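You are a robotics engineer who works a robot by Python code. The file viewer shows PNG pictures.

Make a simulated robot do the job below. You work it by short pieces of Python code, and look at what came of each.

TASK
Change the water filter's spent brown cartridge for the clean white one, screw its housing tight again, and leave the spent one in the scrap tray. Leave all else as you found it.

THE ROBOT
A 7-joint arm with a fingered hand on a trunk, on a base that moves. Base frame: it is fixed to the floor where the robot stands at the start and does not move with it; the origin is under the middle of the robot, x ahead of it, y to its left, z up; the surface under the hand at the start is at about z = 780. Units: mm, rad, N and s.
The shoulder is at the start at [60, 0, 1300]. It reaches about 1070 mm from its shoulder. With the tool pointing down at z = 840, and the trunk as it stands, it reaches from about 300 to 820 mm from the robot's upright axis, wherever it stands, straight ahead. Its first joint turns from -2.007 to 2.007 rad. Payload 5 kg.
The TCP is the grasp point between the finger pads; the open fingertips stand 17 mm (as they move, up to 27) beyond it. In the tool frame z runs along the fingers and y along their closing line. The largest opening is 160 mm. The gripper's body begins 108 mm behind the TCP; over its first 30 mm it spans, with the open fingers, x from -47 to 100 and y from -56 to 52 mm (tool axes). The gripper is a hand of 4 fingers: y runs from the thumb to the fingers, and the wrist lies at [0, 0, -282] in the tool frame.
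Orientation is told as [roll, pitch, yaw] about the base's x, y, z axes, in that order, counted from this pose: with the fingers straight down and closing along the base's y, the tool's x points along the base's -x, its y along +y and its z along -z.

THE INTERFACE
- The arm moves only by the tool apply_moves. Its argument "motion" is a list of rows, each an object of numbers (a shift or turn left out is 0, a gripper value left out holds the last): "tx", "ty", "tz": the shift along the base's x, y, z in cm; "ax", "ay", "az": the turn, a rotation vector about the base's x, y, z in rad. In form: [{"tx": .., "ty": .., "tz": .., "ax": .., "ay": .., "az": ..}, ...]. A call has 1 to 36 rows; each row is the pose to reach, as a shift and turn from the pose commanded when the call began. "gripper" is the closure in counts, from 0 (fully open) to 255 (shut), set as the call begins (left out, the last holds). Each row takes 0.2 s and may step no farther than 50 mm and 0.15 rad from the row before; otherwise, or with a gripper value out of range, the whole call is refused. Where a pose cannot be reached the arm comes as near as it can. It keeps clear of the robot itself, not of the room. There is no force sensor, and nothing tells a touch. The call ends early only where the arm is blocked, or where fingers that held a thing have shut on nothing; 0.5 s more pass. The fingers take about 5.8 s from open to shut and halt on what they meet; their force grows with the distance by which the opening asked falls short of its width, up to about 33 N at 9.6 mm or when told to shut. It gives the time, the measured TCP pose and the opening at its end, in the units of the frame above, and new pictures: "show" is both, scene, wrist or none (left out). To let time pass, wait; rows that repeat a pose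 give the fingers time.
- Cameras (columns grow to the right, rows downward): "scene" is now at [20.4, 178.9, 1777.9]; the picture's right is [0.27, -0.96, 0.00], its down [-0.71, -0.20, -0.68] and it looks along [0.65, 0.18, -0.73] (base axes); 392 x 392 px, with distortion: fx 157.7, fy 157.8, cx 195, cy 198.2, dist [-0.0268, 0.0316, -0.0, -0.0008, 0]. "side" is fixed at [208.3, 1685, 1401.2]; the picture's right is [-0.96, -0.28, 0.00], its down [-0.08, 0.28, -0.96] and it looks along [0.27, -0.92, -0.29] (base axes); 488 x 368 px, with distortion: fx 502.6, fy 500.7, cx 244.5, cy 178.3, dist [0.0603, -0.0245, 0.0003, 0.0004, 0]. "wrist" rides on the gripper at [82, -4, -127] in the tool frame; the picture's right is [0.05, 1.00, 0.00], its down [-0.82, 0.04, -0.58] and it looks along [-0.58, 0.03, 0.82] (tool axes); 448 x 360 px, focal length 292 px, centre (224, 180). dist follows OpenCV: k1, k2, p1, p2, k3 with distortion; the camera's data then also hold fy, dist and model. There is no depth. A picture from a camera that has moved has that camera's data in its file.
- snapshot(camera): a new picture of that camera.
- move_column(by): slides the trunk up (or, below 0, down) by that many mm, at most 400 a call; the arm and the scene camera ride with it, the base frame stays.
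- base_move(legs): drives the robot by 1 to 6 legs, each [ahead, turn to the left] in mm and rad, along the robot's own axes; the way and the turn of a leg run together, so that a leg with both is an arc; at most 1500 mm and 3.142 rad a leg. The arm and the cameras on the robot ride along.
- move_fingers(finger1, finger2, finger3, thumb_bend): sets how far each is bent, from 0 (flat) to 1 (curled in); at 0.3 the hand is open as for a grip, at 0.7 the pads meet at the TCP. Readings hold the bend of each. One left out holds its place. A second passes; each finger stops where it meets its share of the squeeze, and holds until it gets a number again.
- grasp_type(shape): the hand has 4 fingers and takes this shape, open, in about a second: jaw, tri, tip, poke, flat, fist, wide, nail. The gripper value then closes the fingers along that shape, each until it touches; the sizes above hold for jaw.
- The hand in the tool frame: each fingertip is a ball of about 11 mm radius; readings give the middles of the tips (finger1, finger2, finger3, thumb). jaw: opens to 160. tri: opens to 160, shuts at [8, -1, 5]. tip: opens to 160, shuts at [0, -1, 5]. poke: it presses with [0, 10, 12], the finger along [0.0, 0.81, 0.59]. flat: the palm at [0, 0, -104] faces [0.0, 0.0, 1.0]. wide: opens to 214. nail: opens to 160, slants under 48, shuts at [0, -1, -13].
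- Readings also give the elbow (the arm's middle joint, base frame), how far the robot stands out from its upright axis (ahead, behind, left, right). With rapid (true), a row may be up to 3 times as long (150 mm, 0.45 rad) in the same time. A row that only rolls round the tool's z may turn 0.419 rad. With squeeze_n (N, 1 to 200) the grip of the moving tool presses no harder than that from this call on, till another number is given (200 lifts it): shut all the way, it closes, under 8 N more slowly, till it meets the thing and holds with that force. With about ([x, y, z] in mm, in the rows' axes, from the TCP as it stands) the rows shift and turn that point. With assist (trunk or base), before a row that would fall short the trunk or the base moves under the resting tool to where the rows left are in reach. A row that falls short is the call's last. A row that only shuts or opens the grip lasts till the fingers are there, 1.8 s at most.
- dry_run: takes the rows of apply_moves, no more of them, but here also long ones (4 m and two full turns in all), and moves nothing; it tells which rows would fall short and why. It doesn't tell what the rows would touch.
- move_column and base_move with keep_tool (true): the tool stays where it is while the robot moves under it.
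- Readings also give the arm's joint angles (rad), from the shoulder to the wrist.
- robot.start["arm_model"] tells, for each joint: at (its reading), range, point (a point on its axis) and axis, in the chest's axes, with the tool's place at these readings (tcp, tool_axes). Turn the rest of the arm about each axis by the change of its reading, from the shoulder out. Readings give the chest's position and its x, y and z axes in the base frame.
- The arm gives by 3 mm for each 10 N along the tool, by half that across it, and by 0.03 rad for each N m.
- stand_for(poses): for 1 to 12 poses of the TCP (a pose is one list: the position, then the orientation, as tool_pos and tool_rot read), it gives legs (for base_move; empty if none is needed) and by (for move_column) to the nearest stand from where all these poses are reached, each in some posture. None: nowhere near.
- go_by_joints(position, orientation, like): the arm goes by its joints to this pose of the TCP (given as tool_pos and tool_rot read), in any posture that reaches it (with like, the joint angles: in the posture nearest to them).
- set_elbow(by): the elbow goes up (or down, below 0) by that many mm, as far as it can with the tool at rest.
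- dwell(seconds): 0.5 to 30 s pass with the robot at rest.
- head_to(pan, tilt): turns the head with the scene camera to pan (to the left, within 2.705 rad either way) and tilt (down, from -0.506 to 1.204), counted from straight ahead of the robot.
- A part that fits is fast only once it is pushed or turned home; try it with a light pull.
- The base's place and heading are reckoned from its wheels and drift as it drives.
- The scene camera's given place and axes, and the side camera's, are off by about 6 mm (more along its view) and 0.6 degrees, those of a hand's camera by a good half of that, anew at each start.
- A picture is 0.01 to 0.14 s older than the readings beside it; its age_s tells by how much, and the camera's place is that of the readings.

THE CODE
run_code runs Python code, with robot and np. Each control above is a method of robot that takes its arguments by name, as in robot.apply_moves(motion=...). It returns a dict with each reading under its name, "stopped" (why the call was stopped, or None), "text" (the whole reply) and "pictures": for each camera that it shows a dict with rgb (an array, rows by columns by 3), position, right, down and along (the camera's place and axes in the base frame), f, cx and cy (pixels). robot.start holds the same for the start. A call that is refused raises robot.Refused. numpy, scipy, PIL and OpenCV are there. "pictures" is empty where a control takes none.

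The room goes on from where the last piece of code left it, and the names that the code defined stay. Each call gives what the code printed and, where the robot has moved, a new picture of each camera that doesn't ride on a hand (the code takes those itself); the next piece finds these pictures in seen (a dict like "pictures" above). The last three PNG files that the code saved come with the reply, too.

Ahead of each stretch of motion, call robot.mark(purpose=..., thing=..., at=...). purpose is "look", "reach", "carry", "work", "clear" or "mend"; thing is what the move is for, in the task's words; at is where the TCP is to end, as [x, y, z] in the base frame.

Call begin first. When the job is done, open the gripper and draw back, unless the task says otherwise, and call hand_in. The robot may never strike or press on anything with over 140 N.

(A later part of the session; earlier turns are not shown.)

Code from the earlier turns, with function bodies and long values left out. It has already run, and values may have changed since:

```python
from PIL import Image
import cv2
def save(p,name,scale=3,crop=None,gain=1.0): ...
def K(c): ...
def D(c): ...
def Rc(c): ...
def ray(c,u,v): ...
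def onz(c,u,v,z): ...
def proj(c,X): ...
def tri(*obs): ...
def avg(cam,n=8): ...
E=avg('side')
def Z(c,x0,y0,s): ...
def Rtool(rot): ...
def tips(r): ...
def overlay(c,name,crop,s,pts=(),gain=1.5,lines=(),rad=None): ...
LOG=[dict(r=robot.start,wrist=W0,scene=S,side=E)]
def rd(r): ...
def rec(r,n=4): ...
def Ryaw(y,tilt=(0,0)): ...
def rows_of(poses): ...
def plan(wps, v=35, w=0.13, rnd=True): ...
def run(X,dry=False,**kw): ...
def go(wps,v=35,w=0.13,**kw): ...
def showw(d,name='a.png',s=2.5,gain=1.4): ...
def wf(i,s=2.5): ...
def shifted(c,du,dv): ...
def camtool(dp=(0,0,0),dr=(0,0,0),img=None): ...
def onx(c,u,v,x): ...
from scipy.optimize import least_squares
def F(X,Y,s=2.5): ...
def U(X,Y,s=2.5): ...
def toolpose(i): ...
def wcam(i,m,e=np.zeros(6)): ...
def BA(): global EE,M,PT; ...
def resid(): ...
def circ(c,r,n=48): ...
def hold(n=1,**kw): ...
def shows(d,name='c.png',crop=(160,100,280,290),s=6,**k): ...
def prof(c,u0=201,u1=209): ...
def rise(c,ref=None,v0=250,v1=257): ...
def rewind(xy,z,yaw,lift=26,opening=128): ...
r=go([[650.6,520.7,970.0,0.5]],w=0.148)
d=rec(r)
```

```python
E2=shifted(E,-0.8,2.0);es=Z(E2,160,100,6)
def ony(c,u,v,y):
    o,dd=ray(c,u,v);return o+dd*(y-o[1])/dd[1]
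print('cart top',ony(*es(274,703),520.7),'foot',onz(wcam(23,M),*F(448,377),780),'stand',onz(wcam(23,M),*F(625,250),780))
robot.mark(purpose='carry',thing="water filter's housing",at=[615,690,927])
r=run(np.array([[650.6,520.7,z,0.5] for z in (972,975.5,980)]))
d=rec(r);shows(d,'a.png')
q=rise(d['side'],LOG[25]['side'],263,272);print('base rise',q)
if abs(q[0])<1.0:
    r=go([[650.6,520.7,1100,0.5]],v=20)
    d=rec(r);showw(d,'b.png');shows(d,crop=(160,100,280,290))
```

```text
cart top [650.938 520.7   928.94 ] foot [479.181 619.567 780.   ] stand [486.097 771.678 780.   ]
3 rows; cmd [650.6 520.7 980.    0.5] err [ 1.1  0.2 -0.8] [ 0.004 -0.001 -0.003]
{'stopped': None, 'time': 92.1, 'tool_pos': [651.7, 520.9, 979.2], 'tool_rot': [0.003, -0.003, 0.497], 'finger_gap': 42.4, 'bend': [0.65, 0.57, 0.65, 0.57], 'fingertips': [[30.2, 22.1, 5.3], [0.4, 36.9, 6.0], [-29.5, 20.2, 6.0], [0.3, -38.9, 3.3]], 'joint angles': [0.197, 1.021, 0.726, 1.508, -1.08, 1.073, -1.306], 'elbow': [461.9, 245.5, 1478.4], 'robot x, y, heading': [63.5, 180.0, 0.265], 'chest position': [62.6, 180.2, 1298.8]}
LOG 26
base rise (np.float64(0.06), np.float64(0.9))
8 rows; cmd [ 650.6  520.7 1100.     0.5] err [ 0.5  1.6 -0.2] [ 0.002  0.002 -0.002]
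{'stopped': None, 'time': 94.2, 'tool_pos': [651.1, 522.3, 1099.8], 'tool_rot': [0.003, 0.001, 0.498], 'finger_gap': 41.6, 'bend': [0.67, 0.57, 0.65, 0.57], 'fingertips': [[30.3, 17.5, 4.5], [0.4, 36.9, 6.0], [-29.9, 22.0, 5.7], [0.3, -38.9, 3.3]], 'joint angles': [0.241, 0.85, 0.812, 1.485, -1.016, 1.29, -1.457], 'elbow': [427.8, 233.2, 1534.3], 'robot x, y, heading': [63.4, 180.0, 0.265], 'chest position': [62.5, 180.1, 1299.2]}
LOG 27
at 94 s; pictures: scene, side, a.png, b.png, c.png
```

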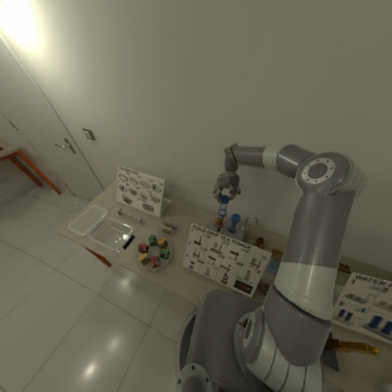

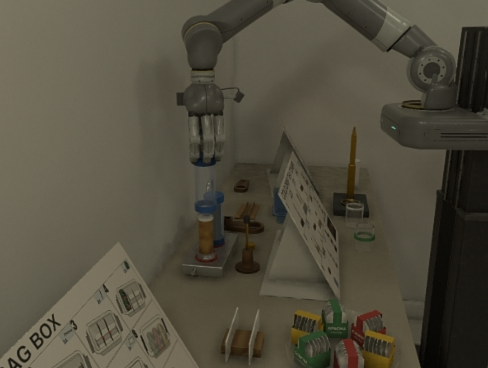

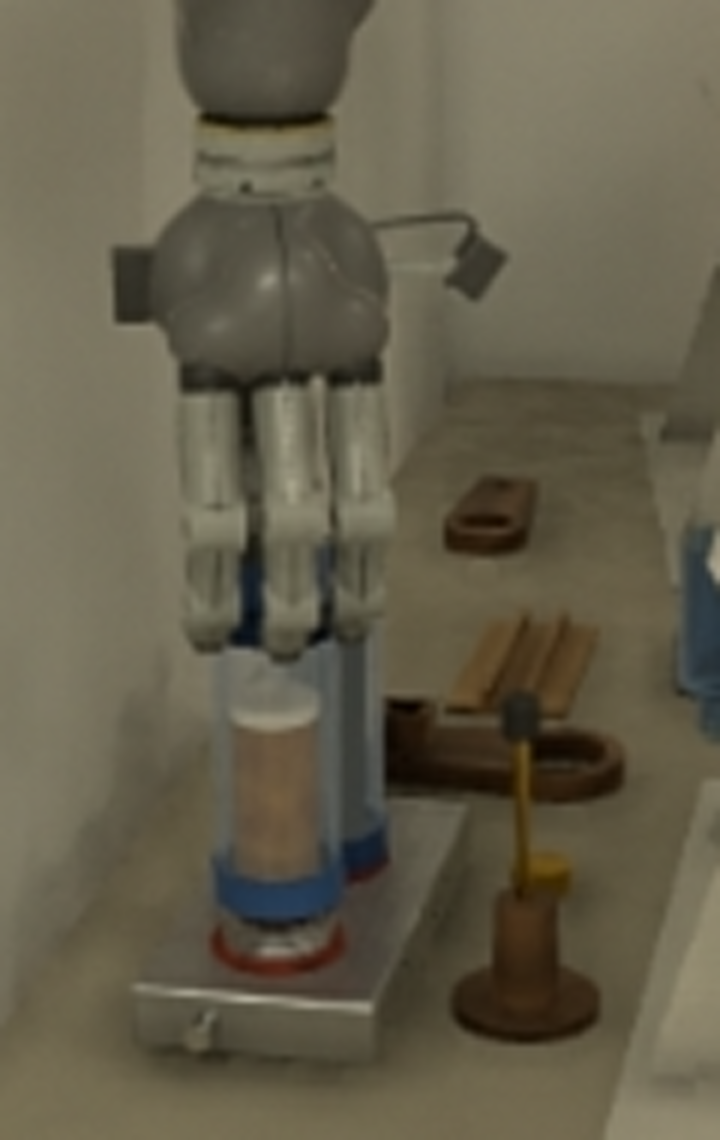

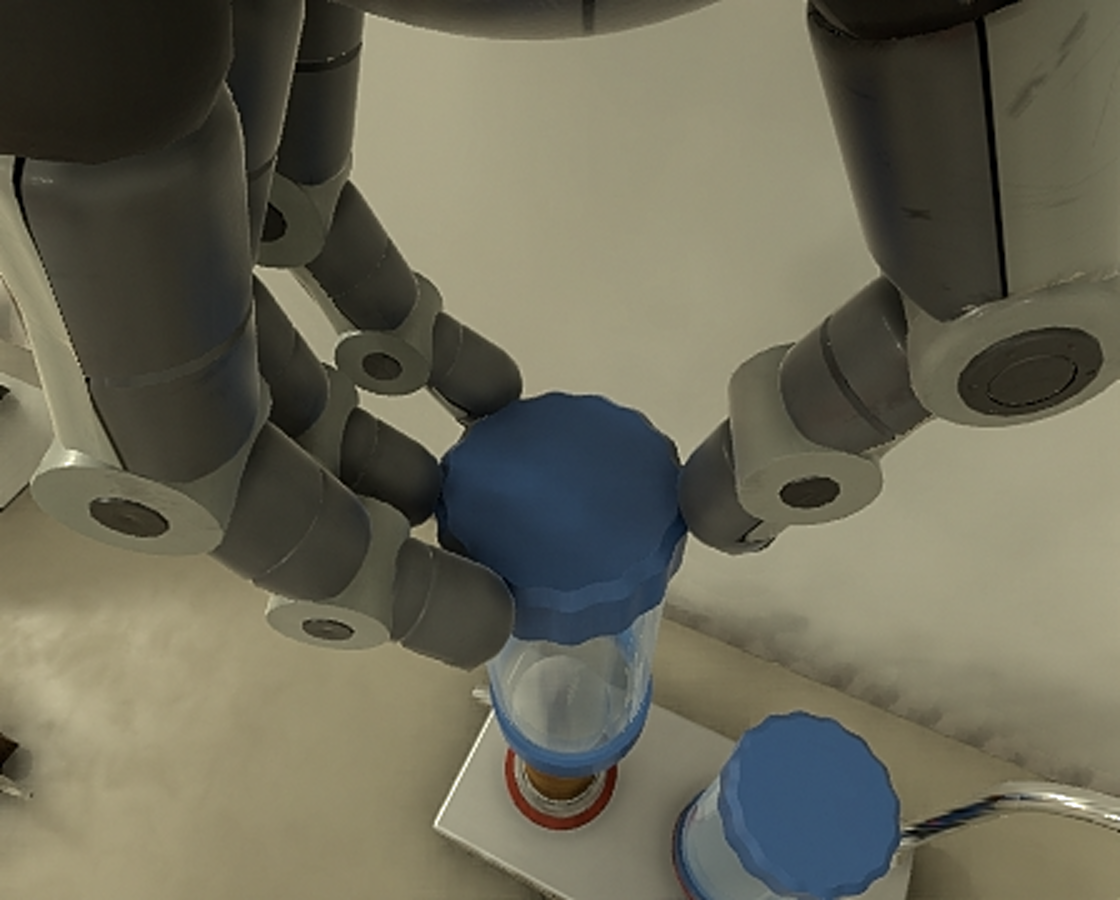

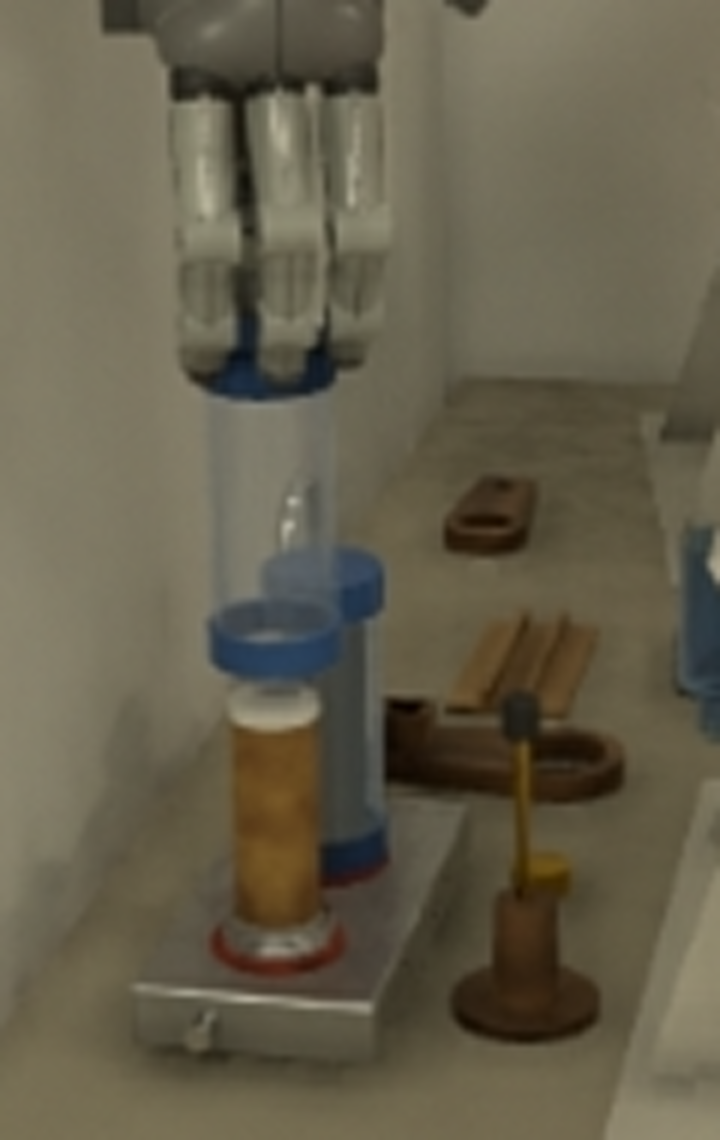

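```python
def tcam(i):
    c=camtool(M[:3],M[3:6],LOG[i]['wrist']['rgb']);c['cx']=223.5;c['cy']=179.5;return c
A=[np.clip(cv2.resize(LOG[i]['wrist']['rgb'][::-1,::-1][135:335,150:300],None,fx=5,fy=5,interpolation=cv2.INTER_CUBIC)*1.9,0,255).astype(np.uint8) for i in (26,27)]
Image.fromarray(np.hstack(A)).save('a.png')
shows(LOG[27],'b.png',(180,140,235,230),12,pts=tips(LOG[27]['r']),rad=11)
print('ring bottom front',ony(*es(275,678),520.7+29),ony(*es(277,921),520.7+29))
print('cap bottom front',ony(*es(270,400),520.7+29),ony(*es(270,697),520.7+29))
```

```text
ring bottom front [639.198 549.7   952.204] [640.803 549.7   838.568]
cap bottom front [ 638.566  549.7   1075.592] [641.675 549.7   943.266]
at 94 s; pictures: a.png, b.png
```

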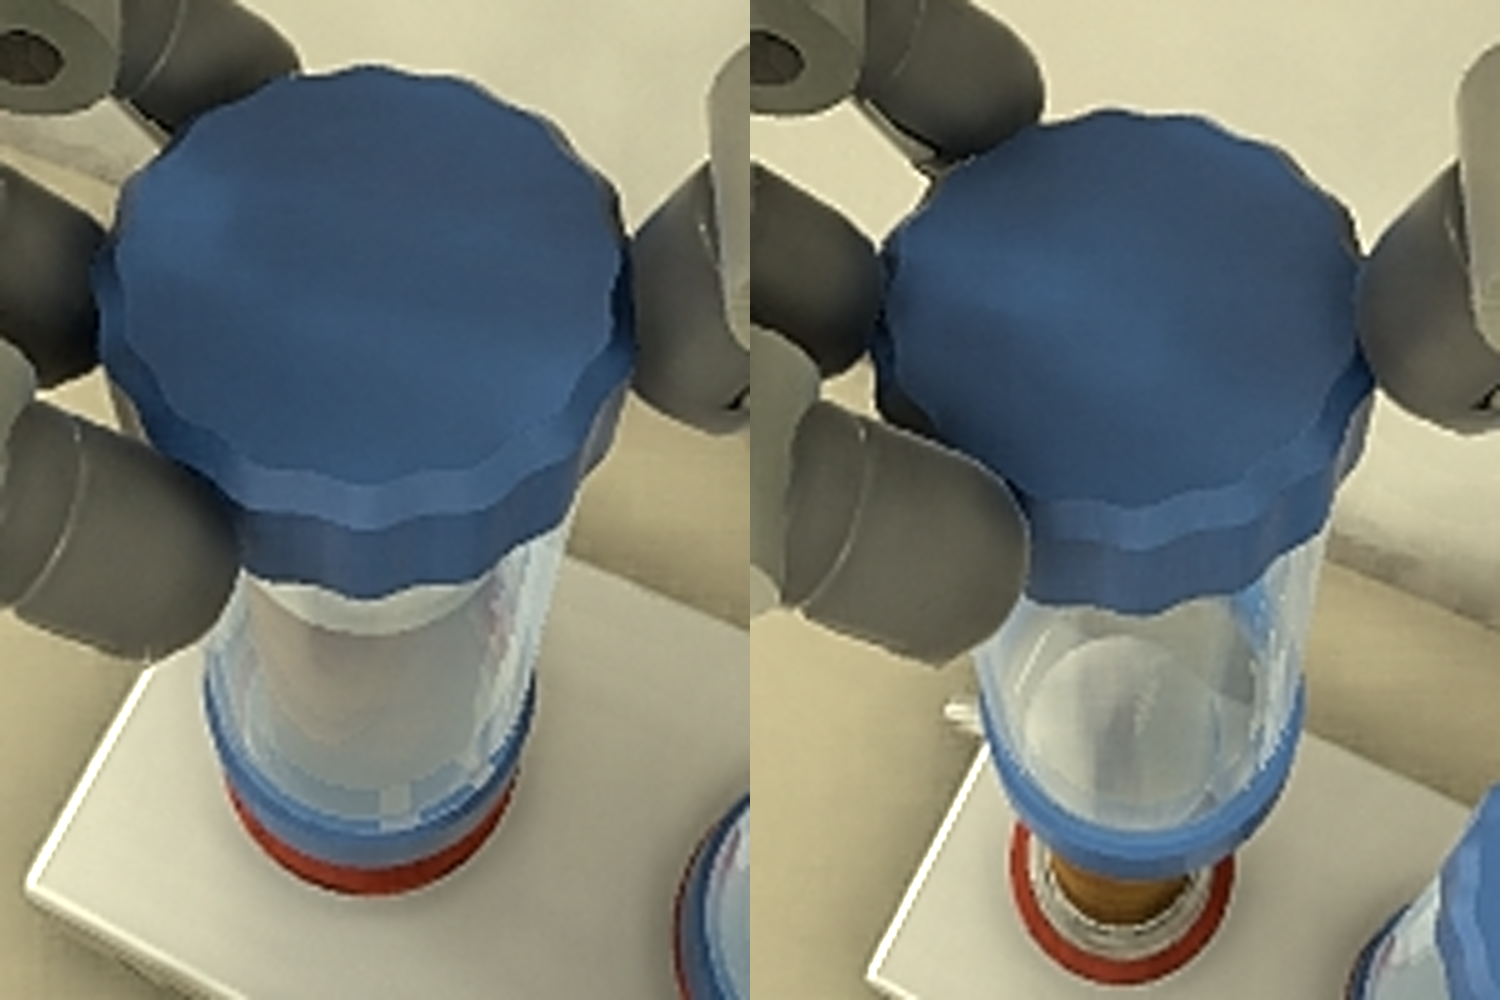

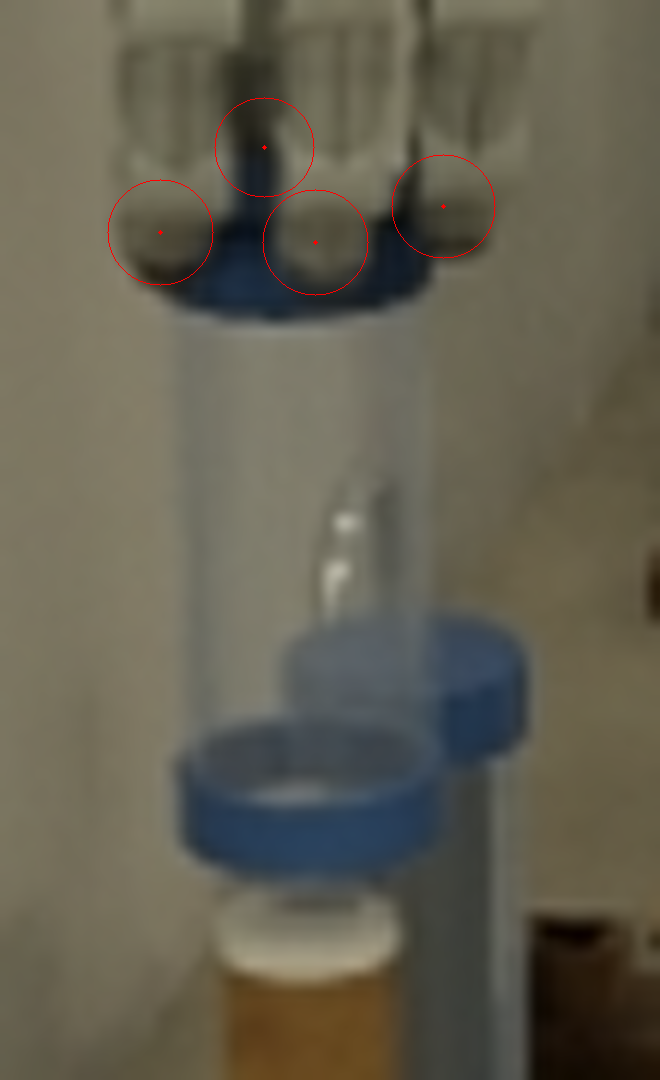

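```python
n=avg('wrist',4)
dif=np.abs(n['rgb']-LOG[27]['wrist']['rgb']).mean(2);print(dif.mean(),dif.max())
Image.fromarray(np.hstack([overlay(LOG[i]['side'],None,(178,205,242,285),8,gain=2) for i in (24,26,27)])).save('a.png')
# fit the housing's pose in the tool frame from rim points
def G(X,Y): 
    X=X%750; return (447-(150+(X+.5)/5-.5),359-(135+(Y+.5)/5-.5))
def fitc(c,pts,r,x0,n0=None):
    def res(x):
        nn=np.array([x[3],x[4],1.]) if n0 is None else np.array(n0,float)
        o=[]
        for u,v in pts:
            oo,dd=ray(c,u,v);X=oo+dd*((x[:3]-oo)@nn)/(dd@nn);o.append(np.linalg.norm(X-x[:3])-r)
        return o
    s=least_squares(res,np.r_[x0,0,0] if n0 is None else np.array(x0,float));return s.x,np.abs(s.fun).max()
top26=[(370,65),(458,75),(535,118),(590,180),(617,255),(607,335),(565,410),(480,462),(375,487),(265,467),(180,420),(128,345),(115,265),(140,185),(200,122),(278,78)]
top27=[(1108,107),(1195,115),(1272,148),(1328,205),(1358,275),(1358,352),(1315,428),(1240,483),(1140,507),(1038,497),(897,385),(892,300),(935,178)]
top27=top27[:10]+[(897,315),(900,245)]
for i,t_,b_ in ((26,top26,[(212,730),(250,810),(300,850),(370,868),(440,852),(495,805),(530,730)]),(27,top27,[(985,750),(1020,825),(1075,868),(1140,880),(1205,865),(1260,820),(1298,745)])):
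    print(i,fitc(tcam(i),[G(*p) for p in t_],26.5,[0,0,0],[0,0,1]),fitc(tcam(i),[G(*p) for p in b_],29,[0,0,145],[0,0,1]))
```

```text
1.1070736193783068 3.5833333333333335
26 (array([-1.571,  0.411,  0.462]), np.float64(0.5838254726569687)) (array([  1.539,  -0.327, 138.477]), np.float64(0.292452239879335))
27 (array([-4.338, -0.528, 11.304]), np.float64(0.6938752979116032)) (array([  2.57 ,  -3.729, 142.692]), np.float64(0.4633694099108787))
at 94 s; pictures: a.png
```

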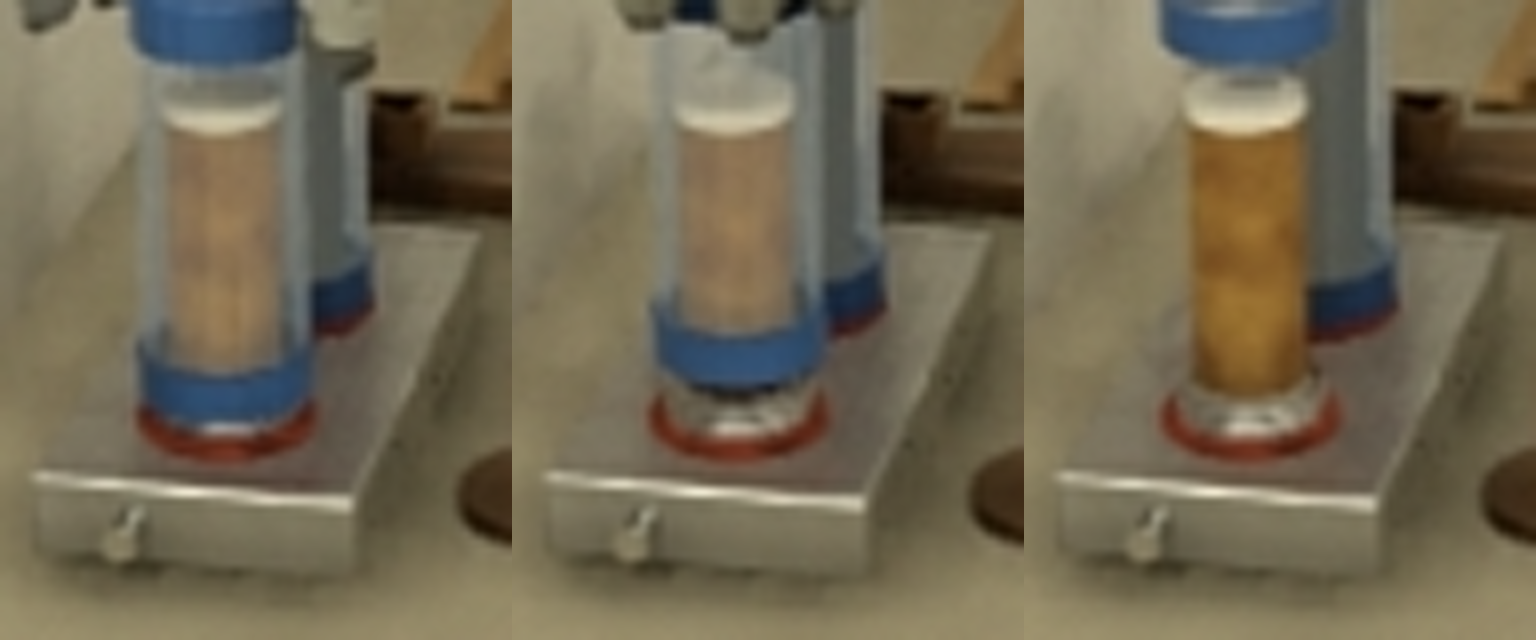

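```python
print('table',ony(*es(372,1060),562),'top',ony(*es(372,1003),562))
X=plan([[640,590,1098,0.5],[620,675,1030,0.5],[615,690,985,0.5],[615,690,942,0.5]],v=16)
print(run(X,dry=True)['text'])
r=run(X)
d=rec(r);showw(d,'b.png');shows(d,crop=(150,140,270,320))
```

```text
table [593.558 562.    784.186] top [593.218 562.    811.482]
every row is in reach
fingertips at the last pose, as now bent (base frame): [[581.0, 692.0, 936.0], [598.0, 723.0, 935.0], [632.0, 724.0, 935.0], [634.0, 657.0, 937.0]]
19 rows; cmd [615.  690.  942.    0.5] err [-0.3  0.5 -1.1] [ 0.002  0.    -0.002]
{'stopped': None, 'time': 98.5, 'tool_pos': [614.7, 690.5, 940.9], 'tool_rot': [0.002, -0.001, 0.498], 'finger_gap': 41.1, 'bend': [0.67, 0.57, 0.65, 0.57], 'fingertips': [[30.3, 17.5, 4.5], [0.4, 36.9, 6.0], [-29.9, 22.0, 5.7], [-0.1, -37.8, 3.2]], 'joint angles': [-0.169, 1.229, 0.686, 1.122, -1.101, 1.211, -1.241], 'elbow': [450.6, 381.8, 1399.4], 'robot x, y, heading': [63.4, 180.0, 0.265], 'chest position': [62.0, 181.0, 1298.9]}
LOG 28
at 99 s; pictures: scene, side, b.png, c.png
```

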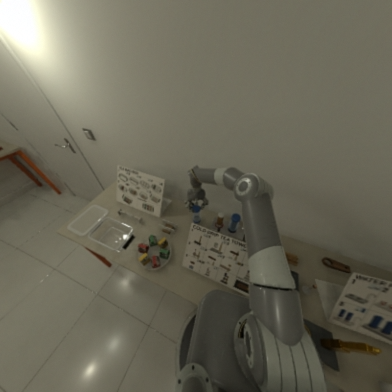

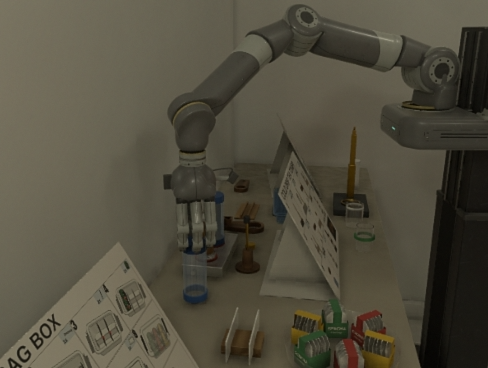

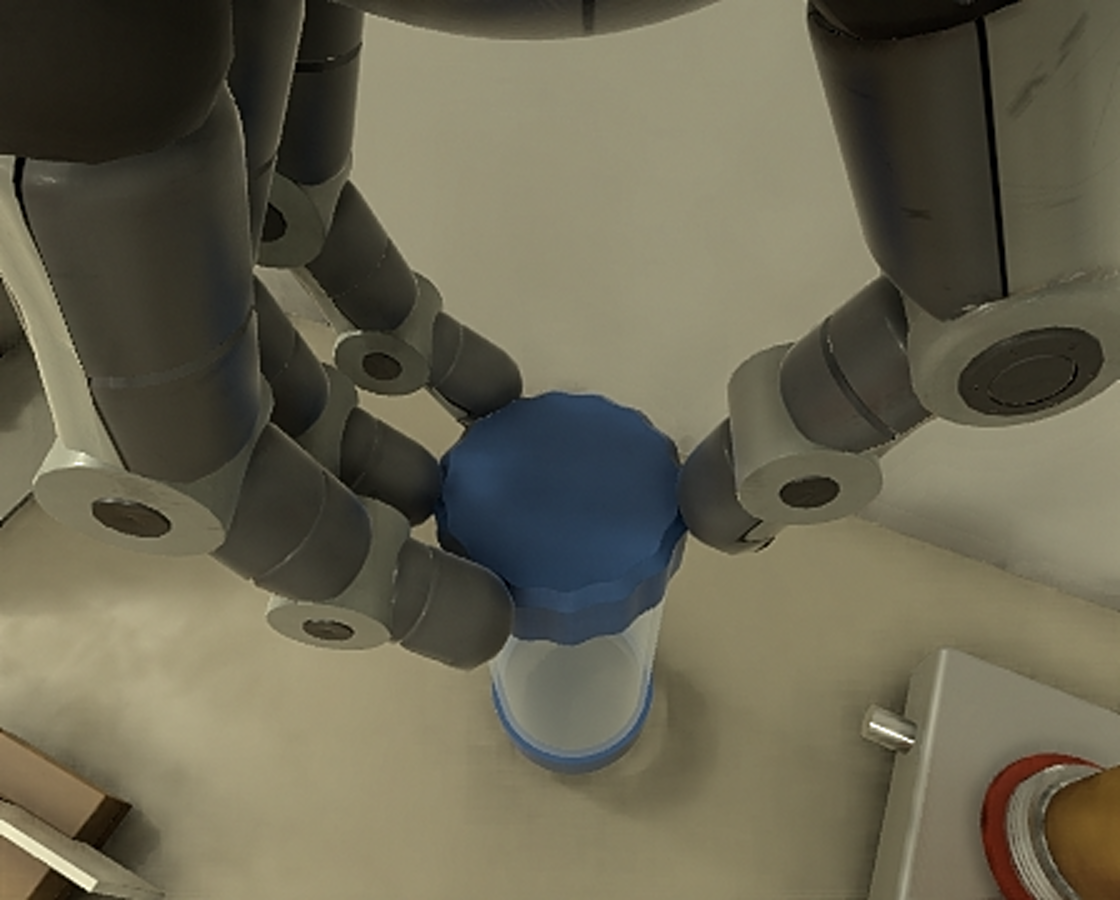

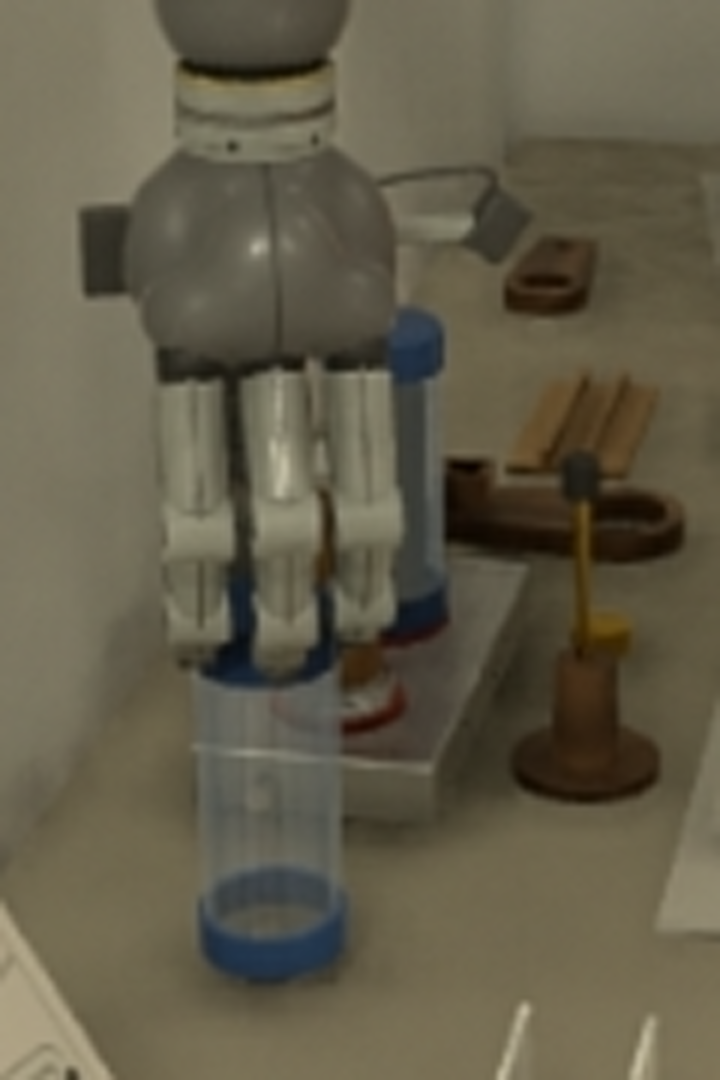

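```python
robot.mark(purpose='carry',thing="water filter's housing",at=[644,690,928])
r=run(np.array([[620,690,941.5,.5],[630,690,940.5,.5],[639,690,939,.5],[644,690,936,.5],[644,690,932.5,.5],[644,690,930,.5],[644,690,928,.5]]))
d=rec(r);showw(d,'b.png');shows(d,crop=(150,140,270,320))
ez=Z(E2,150,140,6)
```

```text
7 rows; cmd [644.  690.  928.    0.5] err [1.7 0.3 2.2] [ 0.005 -0.002 -0.002]
{'stopped': None, 'time': 100.2, 'tool_pos': [645.7, 690.3, 930.2], 'tool_rot': [0.003, -0.004, 0.498], 'finger_gap': 41.7, 'bend': [0.67, 0.57, 0.65, 0.57], 'fingertips': [[30.3, 17.5, 4.5], [0.4, 36.9, 6.0], [-29.9, 21.2, 6.3], [-0.1, -37.8, 3.2]], 'joint angles': [-0.176, 1.306, 0.696, 0.981, -1.129, 1.269, -1.332], 'elbow': [454.1, 381.7, 1373.5], 'robot x, y, heading': [63.4, 180.0, 0.265], 'chest position': [60.9, 181.4, 1299.2]}
LOG 29
at 100 s; pictures: scene, side, b.png, c.png
```

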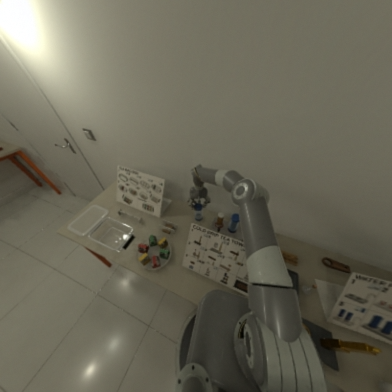

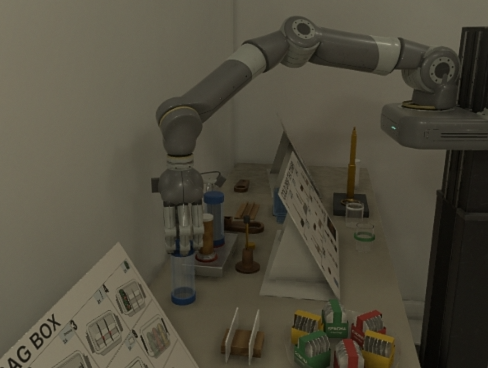

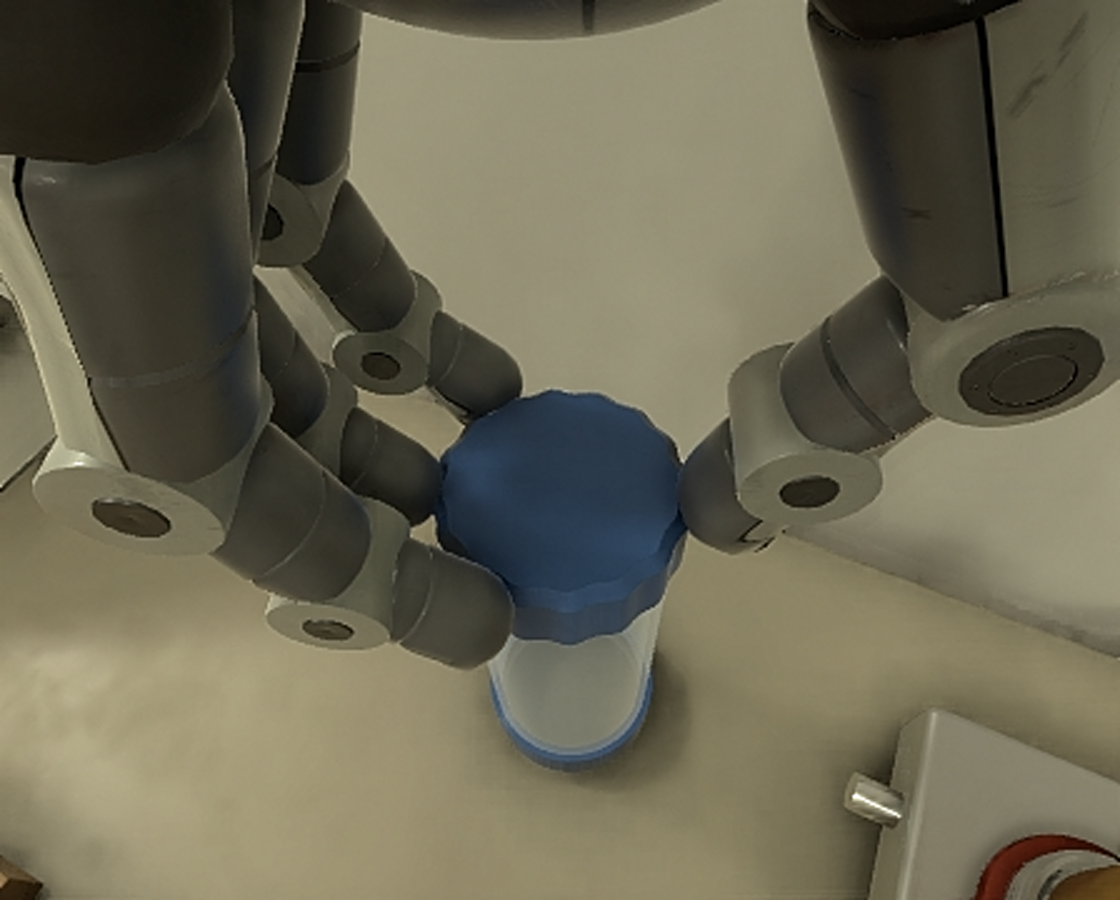

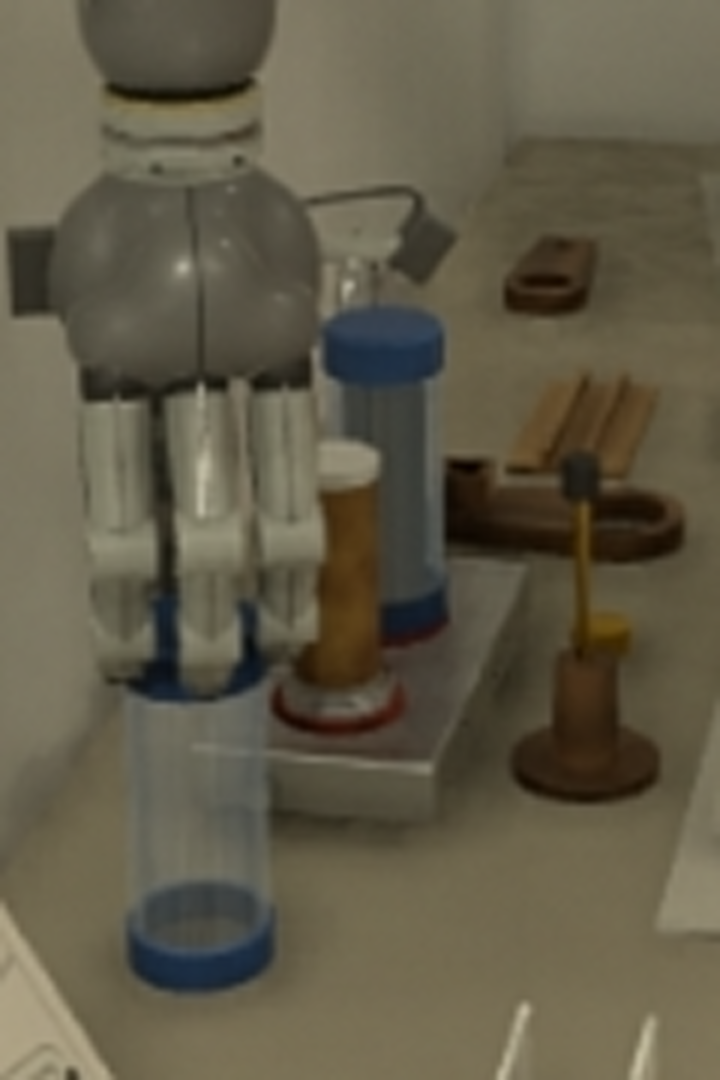

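```python
robot.mark(purpose='clear',thing="water filter's housing",at=[644,690,975])
r=run(np.array([[644,690,929,.5]]*2),gripper=125)
if r['finger_gap']<70: r=hold(1,gripper=125)
d=rec(r);showw(d,'a.png')
robot.mark(purpose='reach',thing="spent brown cartridge",at=[655,527,917])
r=go([[644,690,985,.5],[640,570,1010,1.0]],v=30)
r=robot.grasp_type(shape='tri');rd(r)
robot.mark(purpose='look',thing="clean white cartridge",at=[640,570,1010])
r=robot.head_to(pan=-0.5,tilt=0.95)
d=rec(r);showw(d,'b.png');save(d['scene'],'c.png',4,(60,100,360,330),1.5)
```

```text
2 rows; cmd [644.  690.  929.    0.5] err [ 1.9  1.1 -1.3] [ 0.003  0.001 -0.001]
{'stopped': None, 'time': 101.1, 'tool_pos': [645.9, 691.1, 927.7], 'tool_rot': [0.003, 0.0, 0.499], 'finger_gap': 57.3, 'bend': [0.61, 0.53, 0.59, 0.53], 'fingertips': [[29.5, 29.5, 6.5], [0.3, 43.8, 6.0], [-30.1, 31.1, 5.8], [0.4, -45.3, 4.0]], 'joint angles': [-0.176, 1.307, 0.695, 0.981, -1.129, 1.267, -1.33], 'elbow': [455.9, 385.6, 1373.0], 'robot x, y, heading': [63.4, 180.0, 0.265], 'chest position': [61.2, 181.9, 1299.0]}
1 rows; cmd [644.  690.  929.    0.5] err [ 1.5  0.8 -1. ] [ 0.004 -0.    -0.001]
{'stopped': None, 'time': 101.7, 'tool_pos': [645.5, 690.8, 928.0], 'tool_rot': [0.003, -0.002, 0.499], 'finger_gap': 81.9, 'bend': [0.5, 0.5, 0.5, 0.49], 'fingertips': [[29.6, 50.8, 6.4], [0.7, 51.5, 5.8], [-29.8, 50.6, 6.4], [-0.2, -54.5, 4.2]], 'joint angles': [-0.176, 1.306, 0.695, 0.984, -1.129, 1.265, -1.328], 'elbow': [453.1, 383.3, 1371.0], 'robot x, y, heading': [63.4, 180.0, 0.265], 'chest position': [61.1, 181.8, 1299.1]}
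LOG 30
8 rows; cmd [ 640.  570. 1010.    1.] err [-1.1  2.7 -1.7] [ 0.007 -0.003  0.002]
{'stopped': None, 'time': 103.8, 'tool_pos': [638.9, 572.7, 1008.3], 'tool_rot': [0.001, -0.008, 1.002], 'finger_gap': 81.6, 'bend': [0.5, 0.5, 0.5, 0.5], 'fingertips': [[29.6, 50.8, 6.4], [0.7, 51.5, 5.8], [-29.8, 50.6, 6.4], [-0.2, -54.5, 4.2]], 'joint angles': [0.14, 1.031, 0.799, 1.438, -1.133, 1.187, -1.784], 'elbow': [461.6, 273.0, 1473.7], 'robot x, y, heading': [63.4, 180.0, 0.265], 'chest position': [62.1, 182.0, 1299.4]}
{'stopped': None, 'time': 104.7, 'tool_pos': [639.1, 572.7, 1008.0], 'tool_rot': [0.003, -0.006, 0.999], 'finger_gap': 159.8, 'bend': [0.3, 0.3, 0.05, 0.31], 'fingertips': [[30.1, 90.0, 7.7], [-0.6, 89.9, 6.6], [-29.7, 121.1, -12.6], [-0.5, -89.5, 4.5]], 'joint angles': [0.138, 1.033, 0.799, 1.435, -1.133, 1.19, -1.784], 'elbow': [460.5, 268.1, 1473.9], 'robot x, y, heading': [63.4, 180.0, 0.265], 'chest position': [62.2, 182.0, 1299.4]}
LOG 31
at 106 s; pictures: scene, side, a.png, b.png, c.png
```

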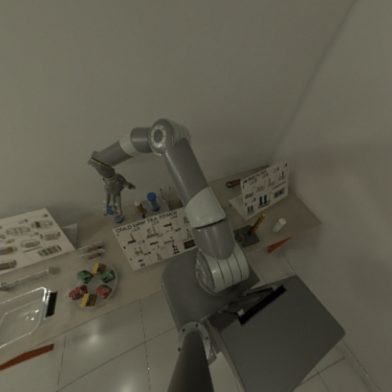

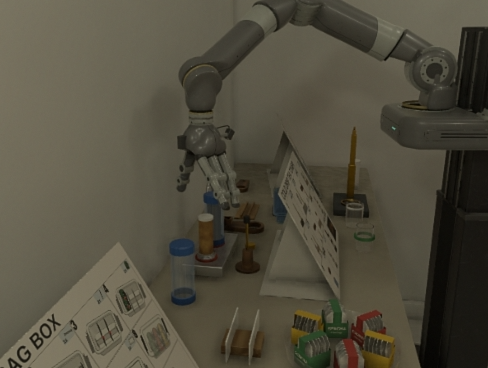

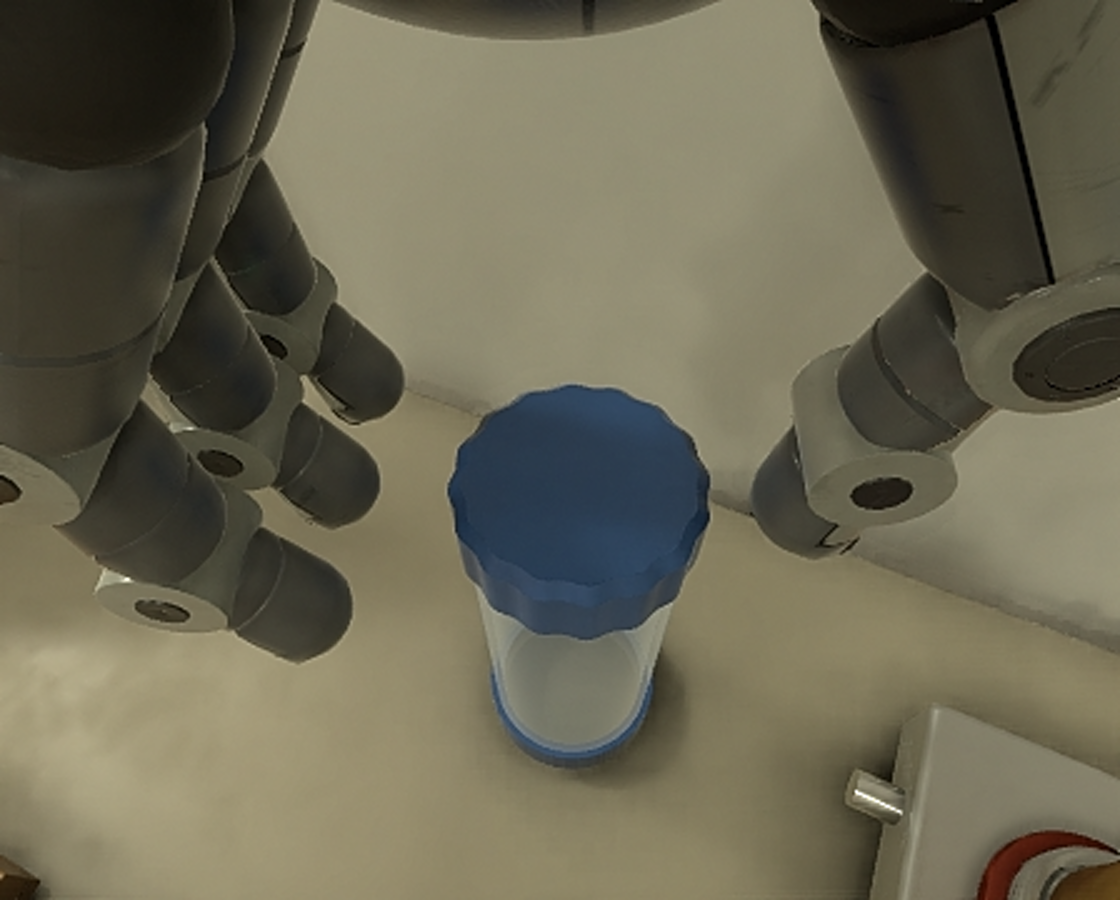

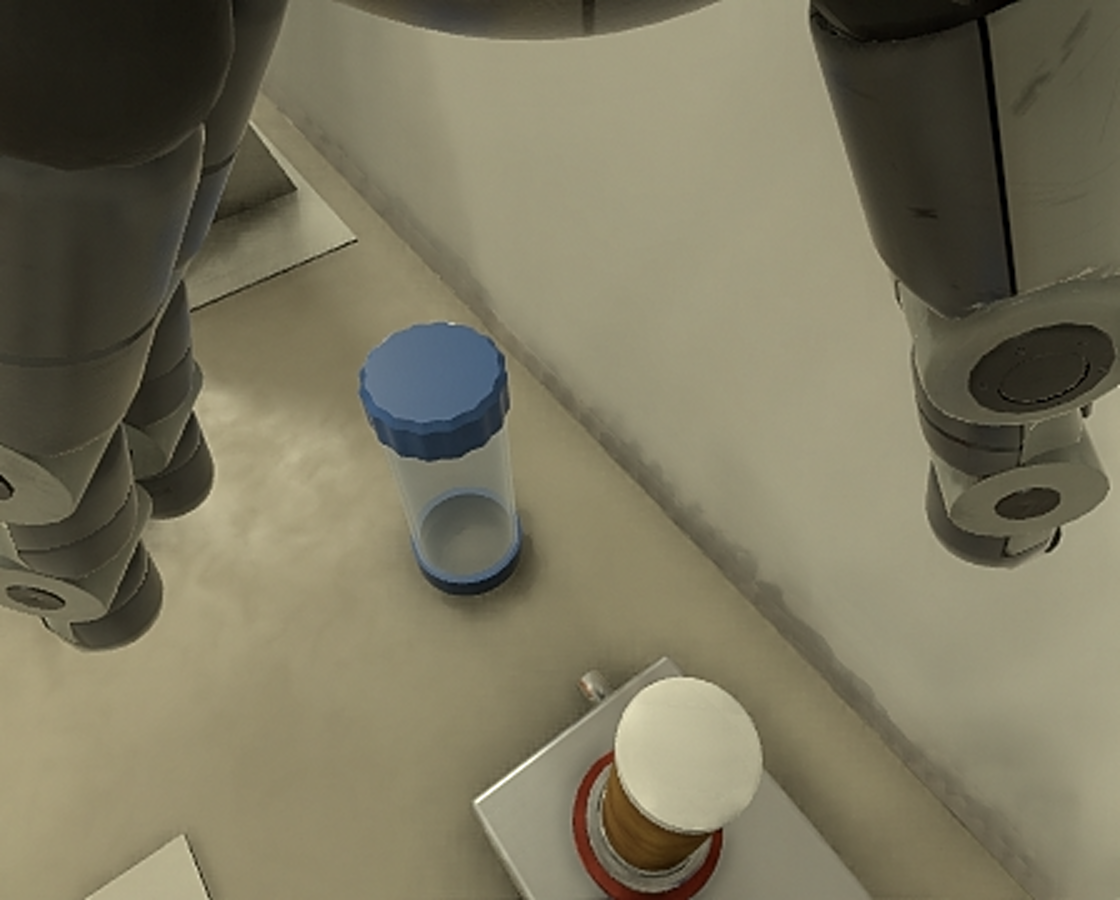

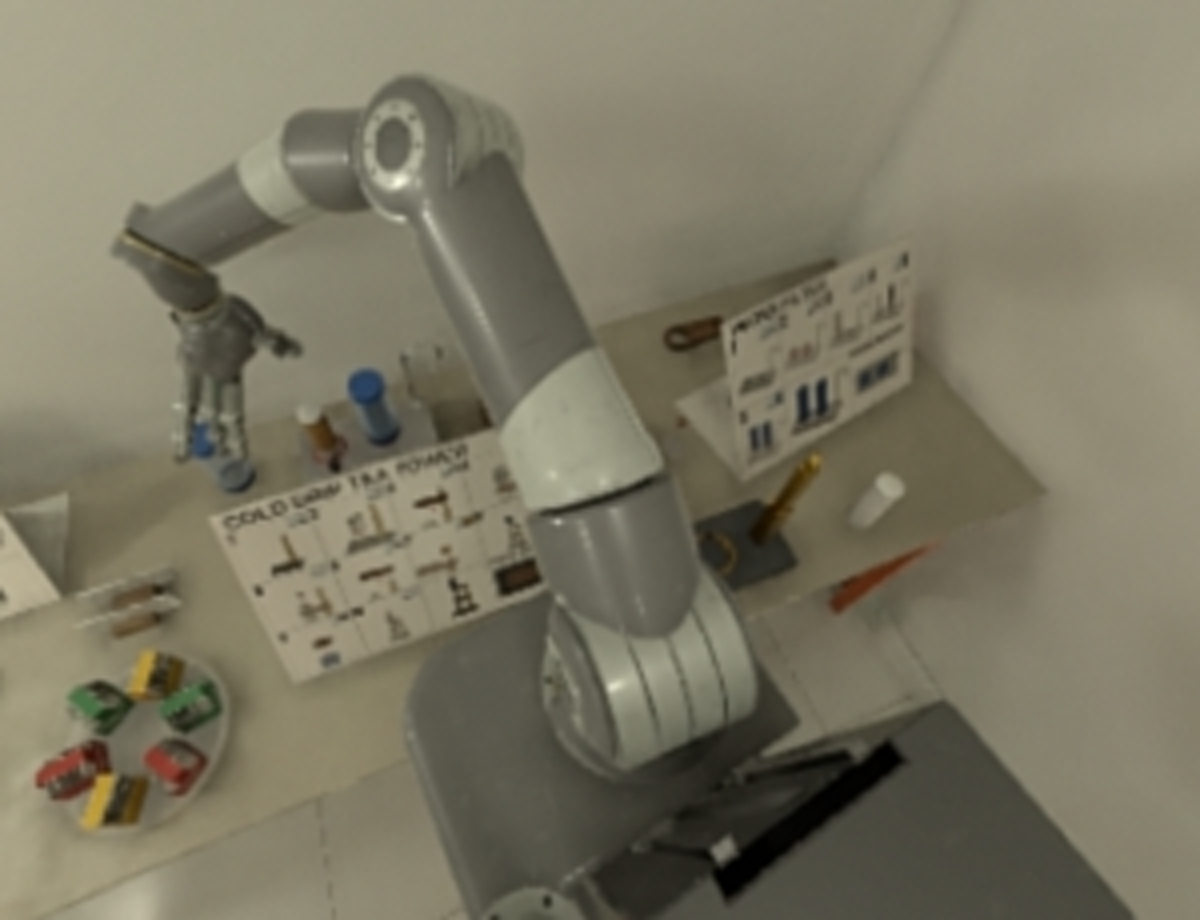

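```python
def fith(c,pts,z):
    Pp=np.array([onz(c,u,v,z)[:2] for u,v in pts]);A=np.c_[2*Pp,np.ones(len(Pp))];s=np.linalg.lstsq(A,(Pp**2).sum(1),rcond=None)[0]
    rr=np.sqrt(s[2]+s[0]**2+s[1]**2);return np.r_[s[:2],rr,np.abs(np.linalg.norm(Pp-s[:2],axis=1)-rr).max()]
c31=wcam(31,M)
print('cart top',fith(c31,[F(*p) for p in [(680,677),(735,700),(762,757),(745,808),(640,808),(616,750),(632,700)]],929))
print('oring',fith(c31,[F(*p) for p in [(608,755),(582,782),(573,825),(585,870),(612,897),(708,880),(722,845)]],812))
s31=Z(LOG[31]['scene'],60,100,4)
print('white',tri(s31(890,484),Z(E2,300,110,9)(516,455)),onz(*s31(861,518),781),'rod',tri(s31(816,459),Z(E2,300,110,9)(490,150)),'cart',onz(*s31(308,413),929),'s2top',onz(*s31(723,319),1037),'s2',onz(*s31(677,406),780))
r=go([[654,531,975,1.0],[655.5,528.3,958,1.0]],v=12,gripper=150)
if r['finger_gap']<110:
    r=go([[655.5,528.3,915,1.0]],v=14)
d=rec(r);showw(d,'b.png');shows(d,crop=(150,110,270,290))
```

```text
cart top [650.71  522.903  19.54    0.261]
oring [650.642 522.705  29.637   0.306]
white (array([ 331.155, -319.199,  905.978]), [14.8, 14.8]) [ 345.663 -331.078  781.   ] rod (array([ 331.653, -127.323, 1074.822]), [7.3, 7.3]) cart [669.415 533.023 929.   ] s2top [ 618.317 -130.298 1037.   ] s2 [ 635.801 -108.26   780.   ]
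8 rows; cmd [655.5 528.3 958.    1. ] err [ 0.7  1.1 -1.7] [ 0.007 -0.001 -0.001]
{'stopped': None, 'time': 108.2, 'tool_pos': [656.2, 529.4, 956.3], 'tool_rot': [0.003, -0.006, 0.999], 'finger_gap': 60.7, 'bend': [0.56, 0.56, 0.03, 0.53], 'fingertips': [[29.5, 37.8, 5.2], [0.3, 38.0, 6.1], [-30.2, 122.2, -12.8], [-0.1, -46.6, 4.0]], 'joint angles': [0.195, 1.091, 0.754, 1.468, -1.147, 1.086, -1.784], 'elbow': [473.0, 248.7, 1453.0], 'robot x, y, heading': [63.5, 180.0, 0.265], 'chest position': [62.2, 181.9, 1299.4]}
5 rows; cmd [655.5 528.3 915.    1. ] err [-0.5 -0.6 -1.3] [0.003 0.001 0.   ]
{'stopped': None, 'time': 109.8, 'tool_pos': [655.0, 527.7, 913.7], 'tool_rot': [0.002, -0.002, 1.0], 'finger_gap': 65.5, 'bend': [0.54, 0.54, 0.02, 0.54], 'fingertips': [[29.8, 43.5, 5.9], [-0.2, 43.0, 6.1], [-29.6, 124.2, -14.0], [-0.1, -46.6, 4.0]], 'joint angles': [0.182, 1.171, 0.737, 1.442, -1.194, 1.044, -1.744], 'elbow': [483.5, 253.9, 1423.7], 'robot x, y, heading': [63.4, 180.0, 0.265], 'chest position': [62.4, 182.3, 1299.9]}
LOG 32
at 110 s; pictures: scene, side, b.png, c.png
```

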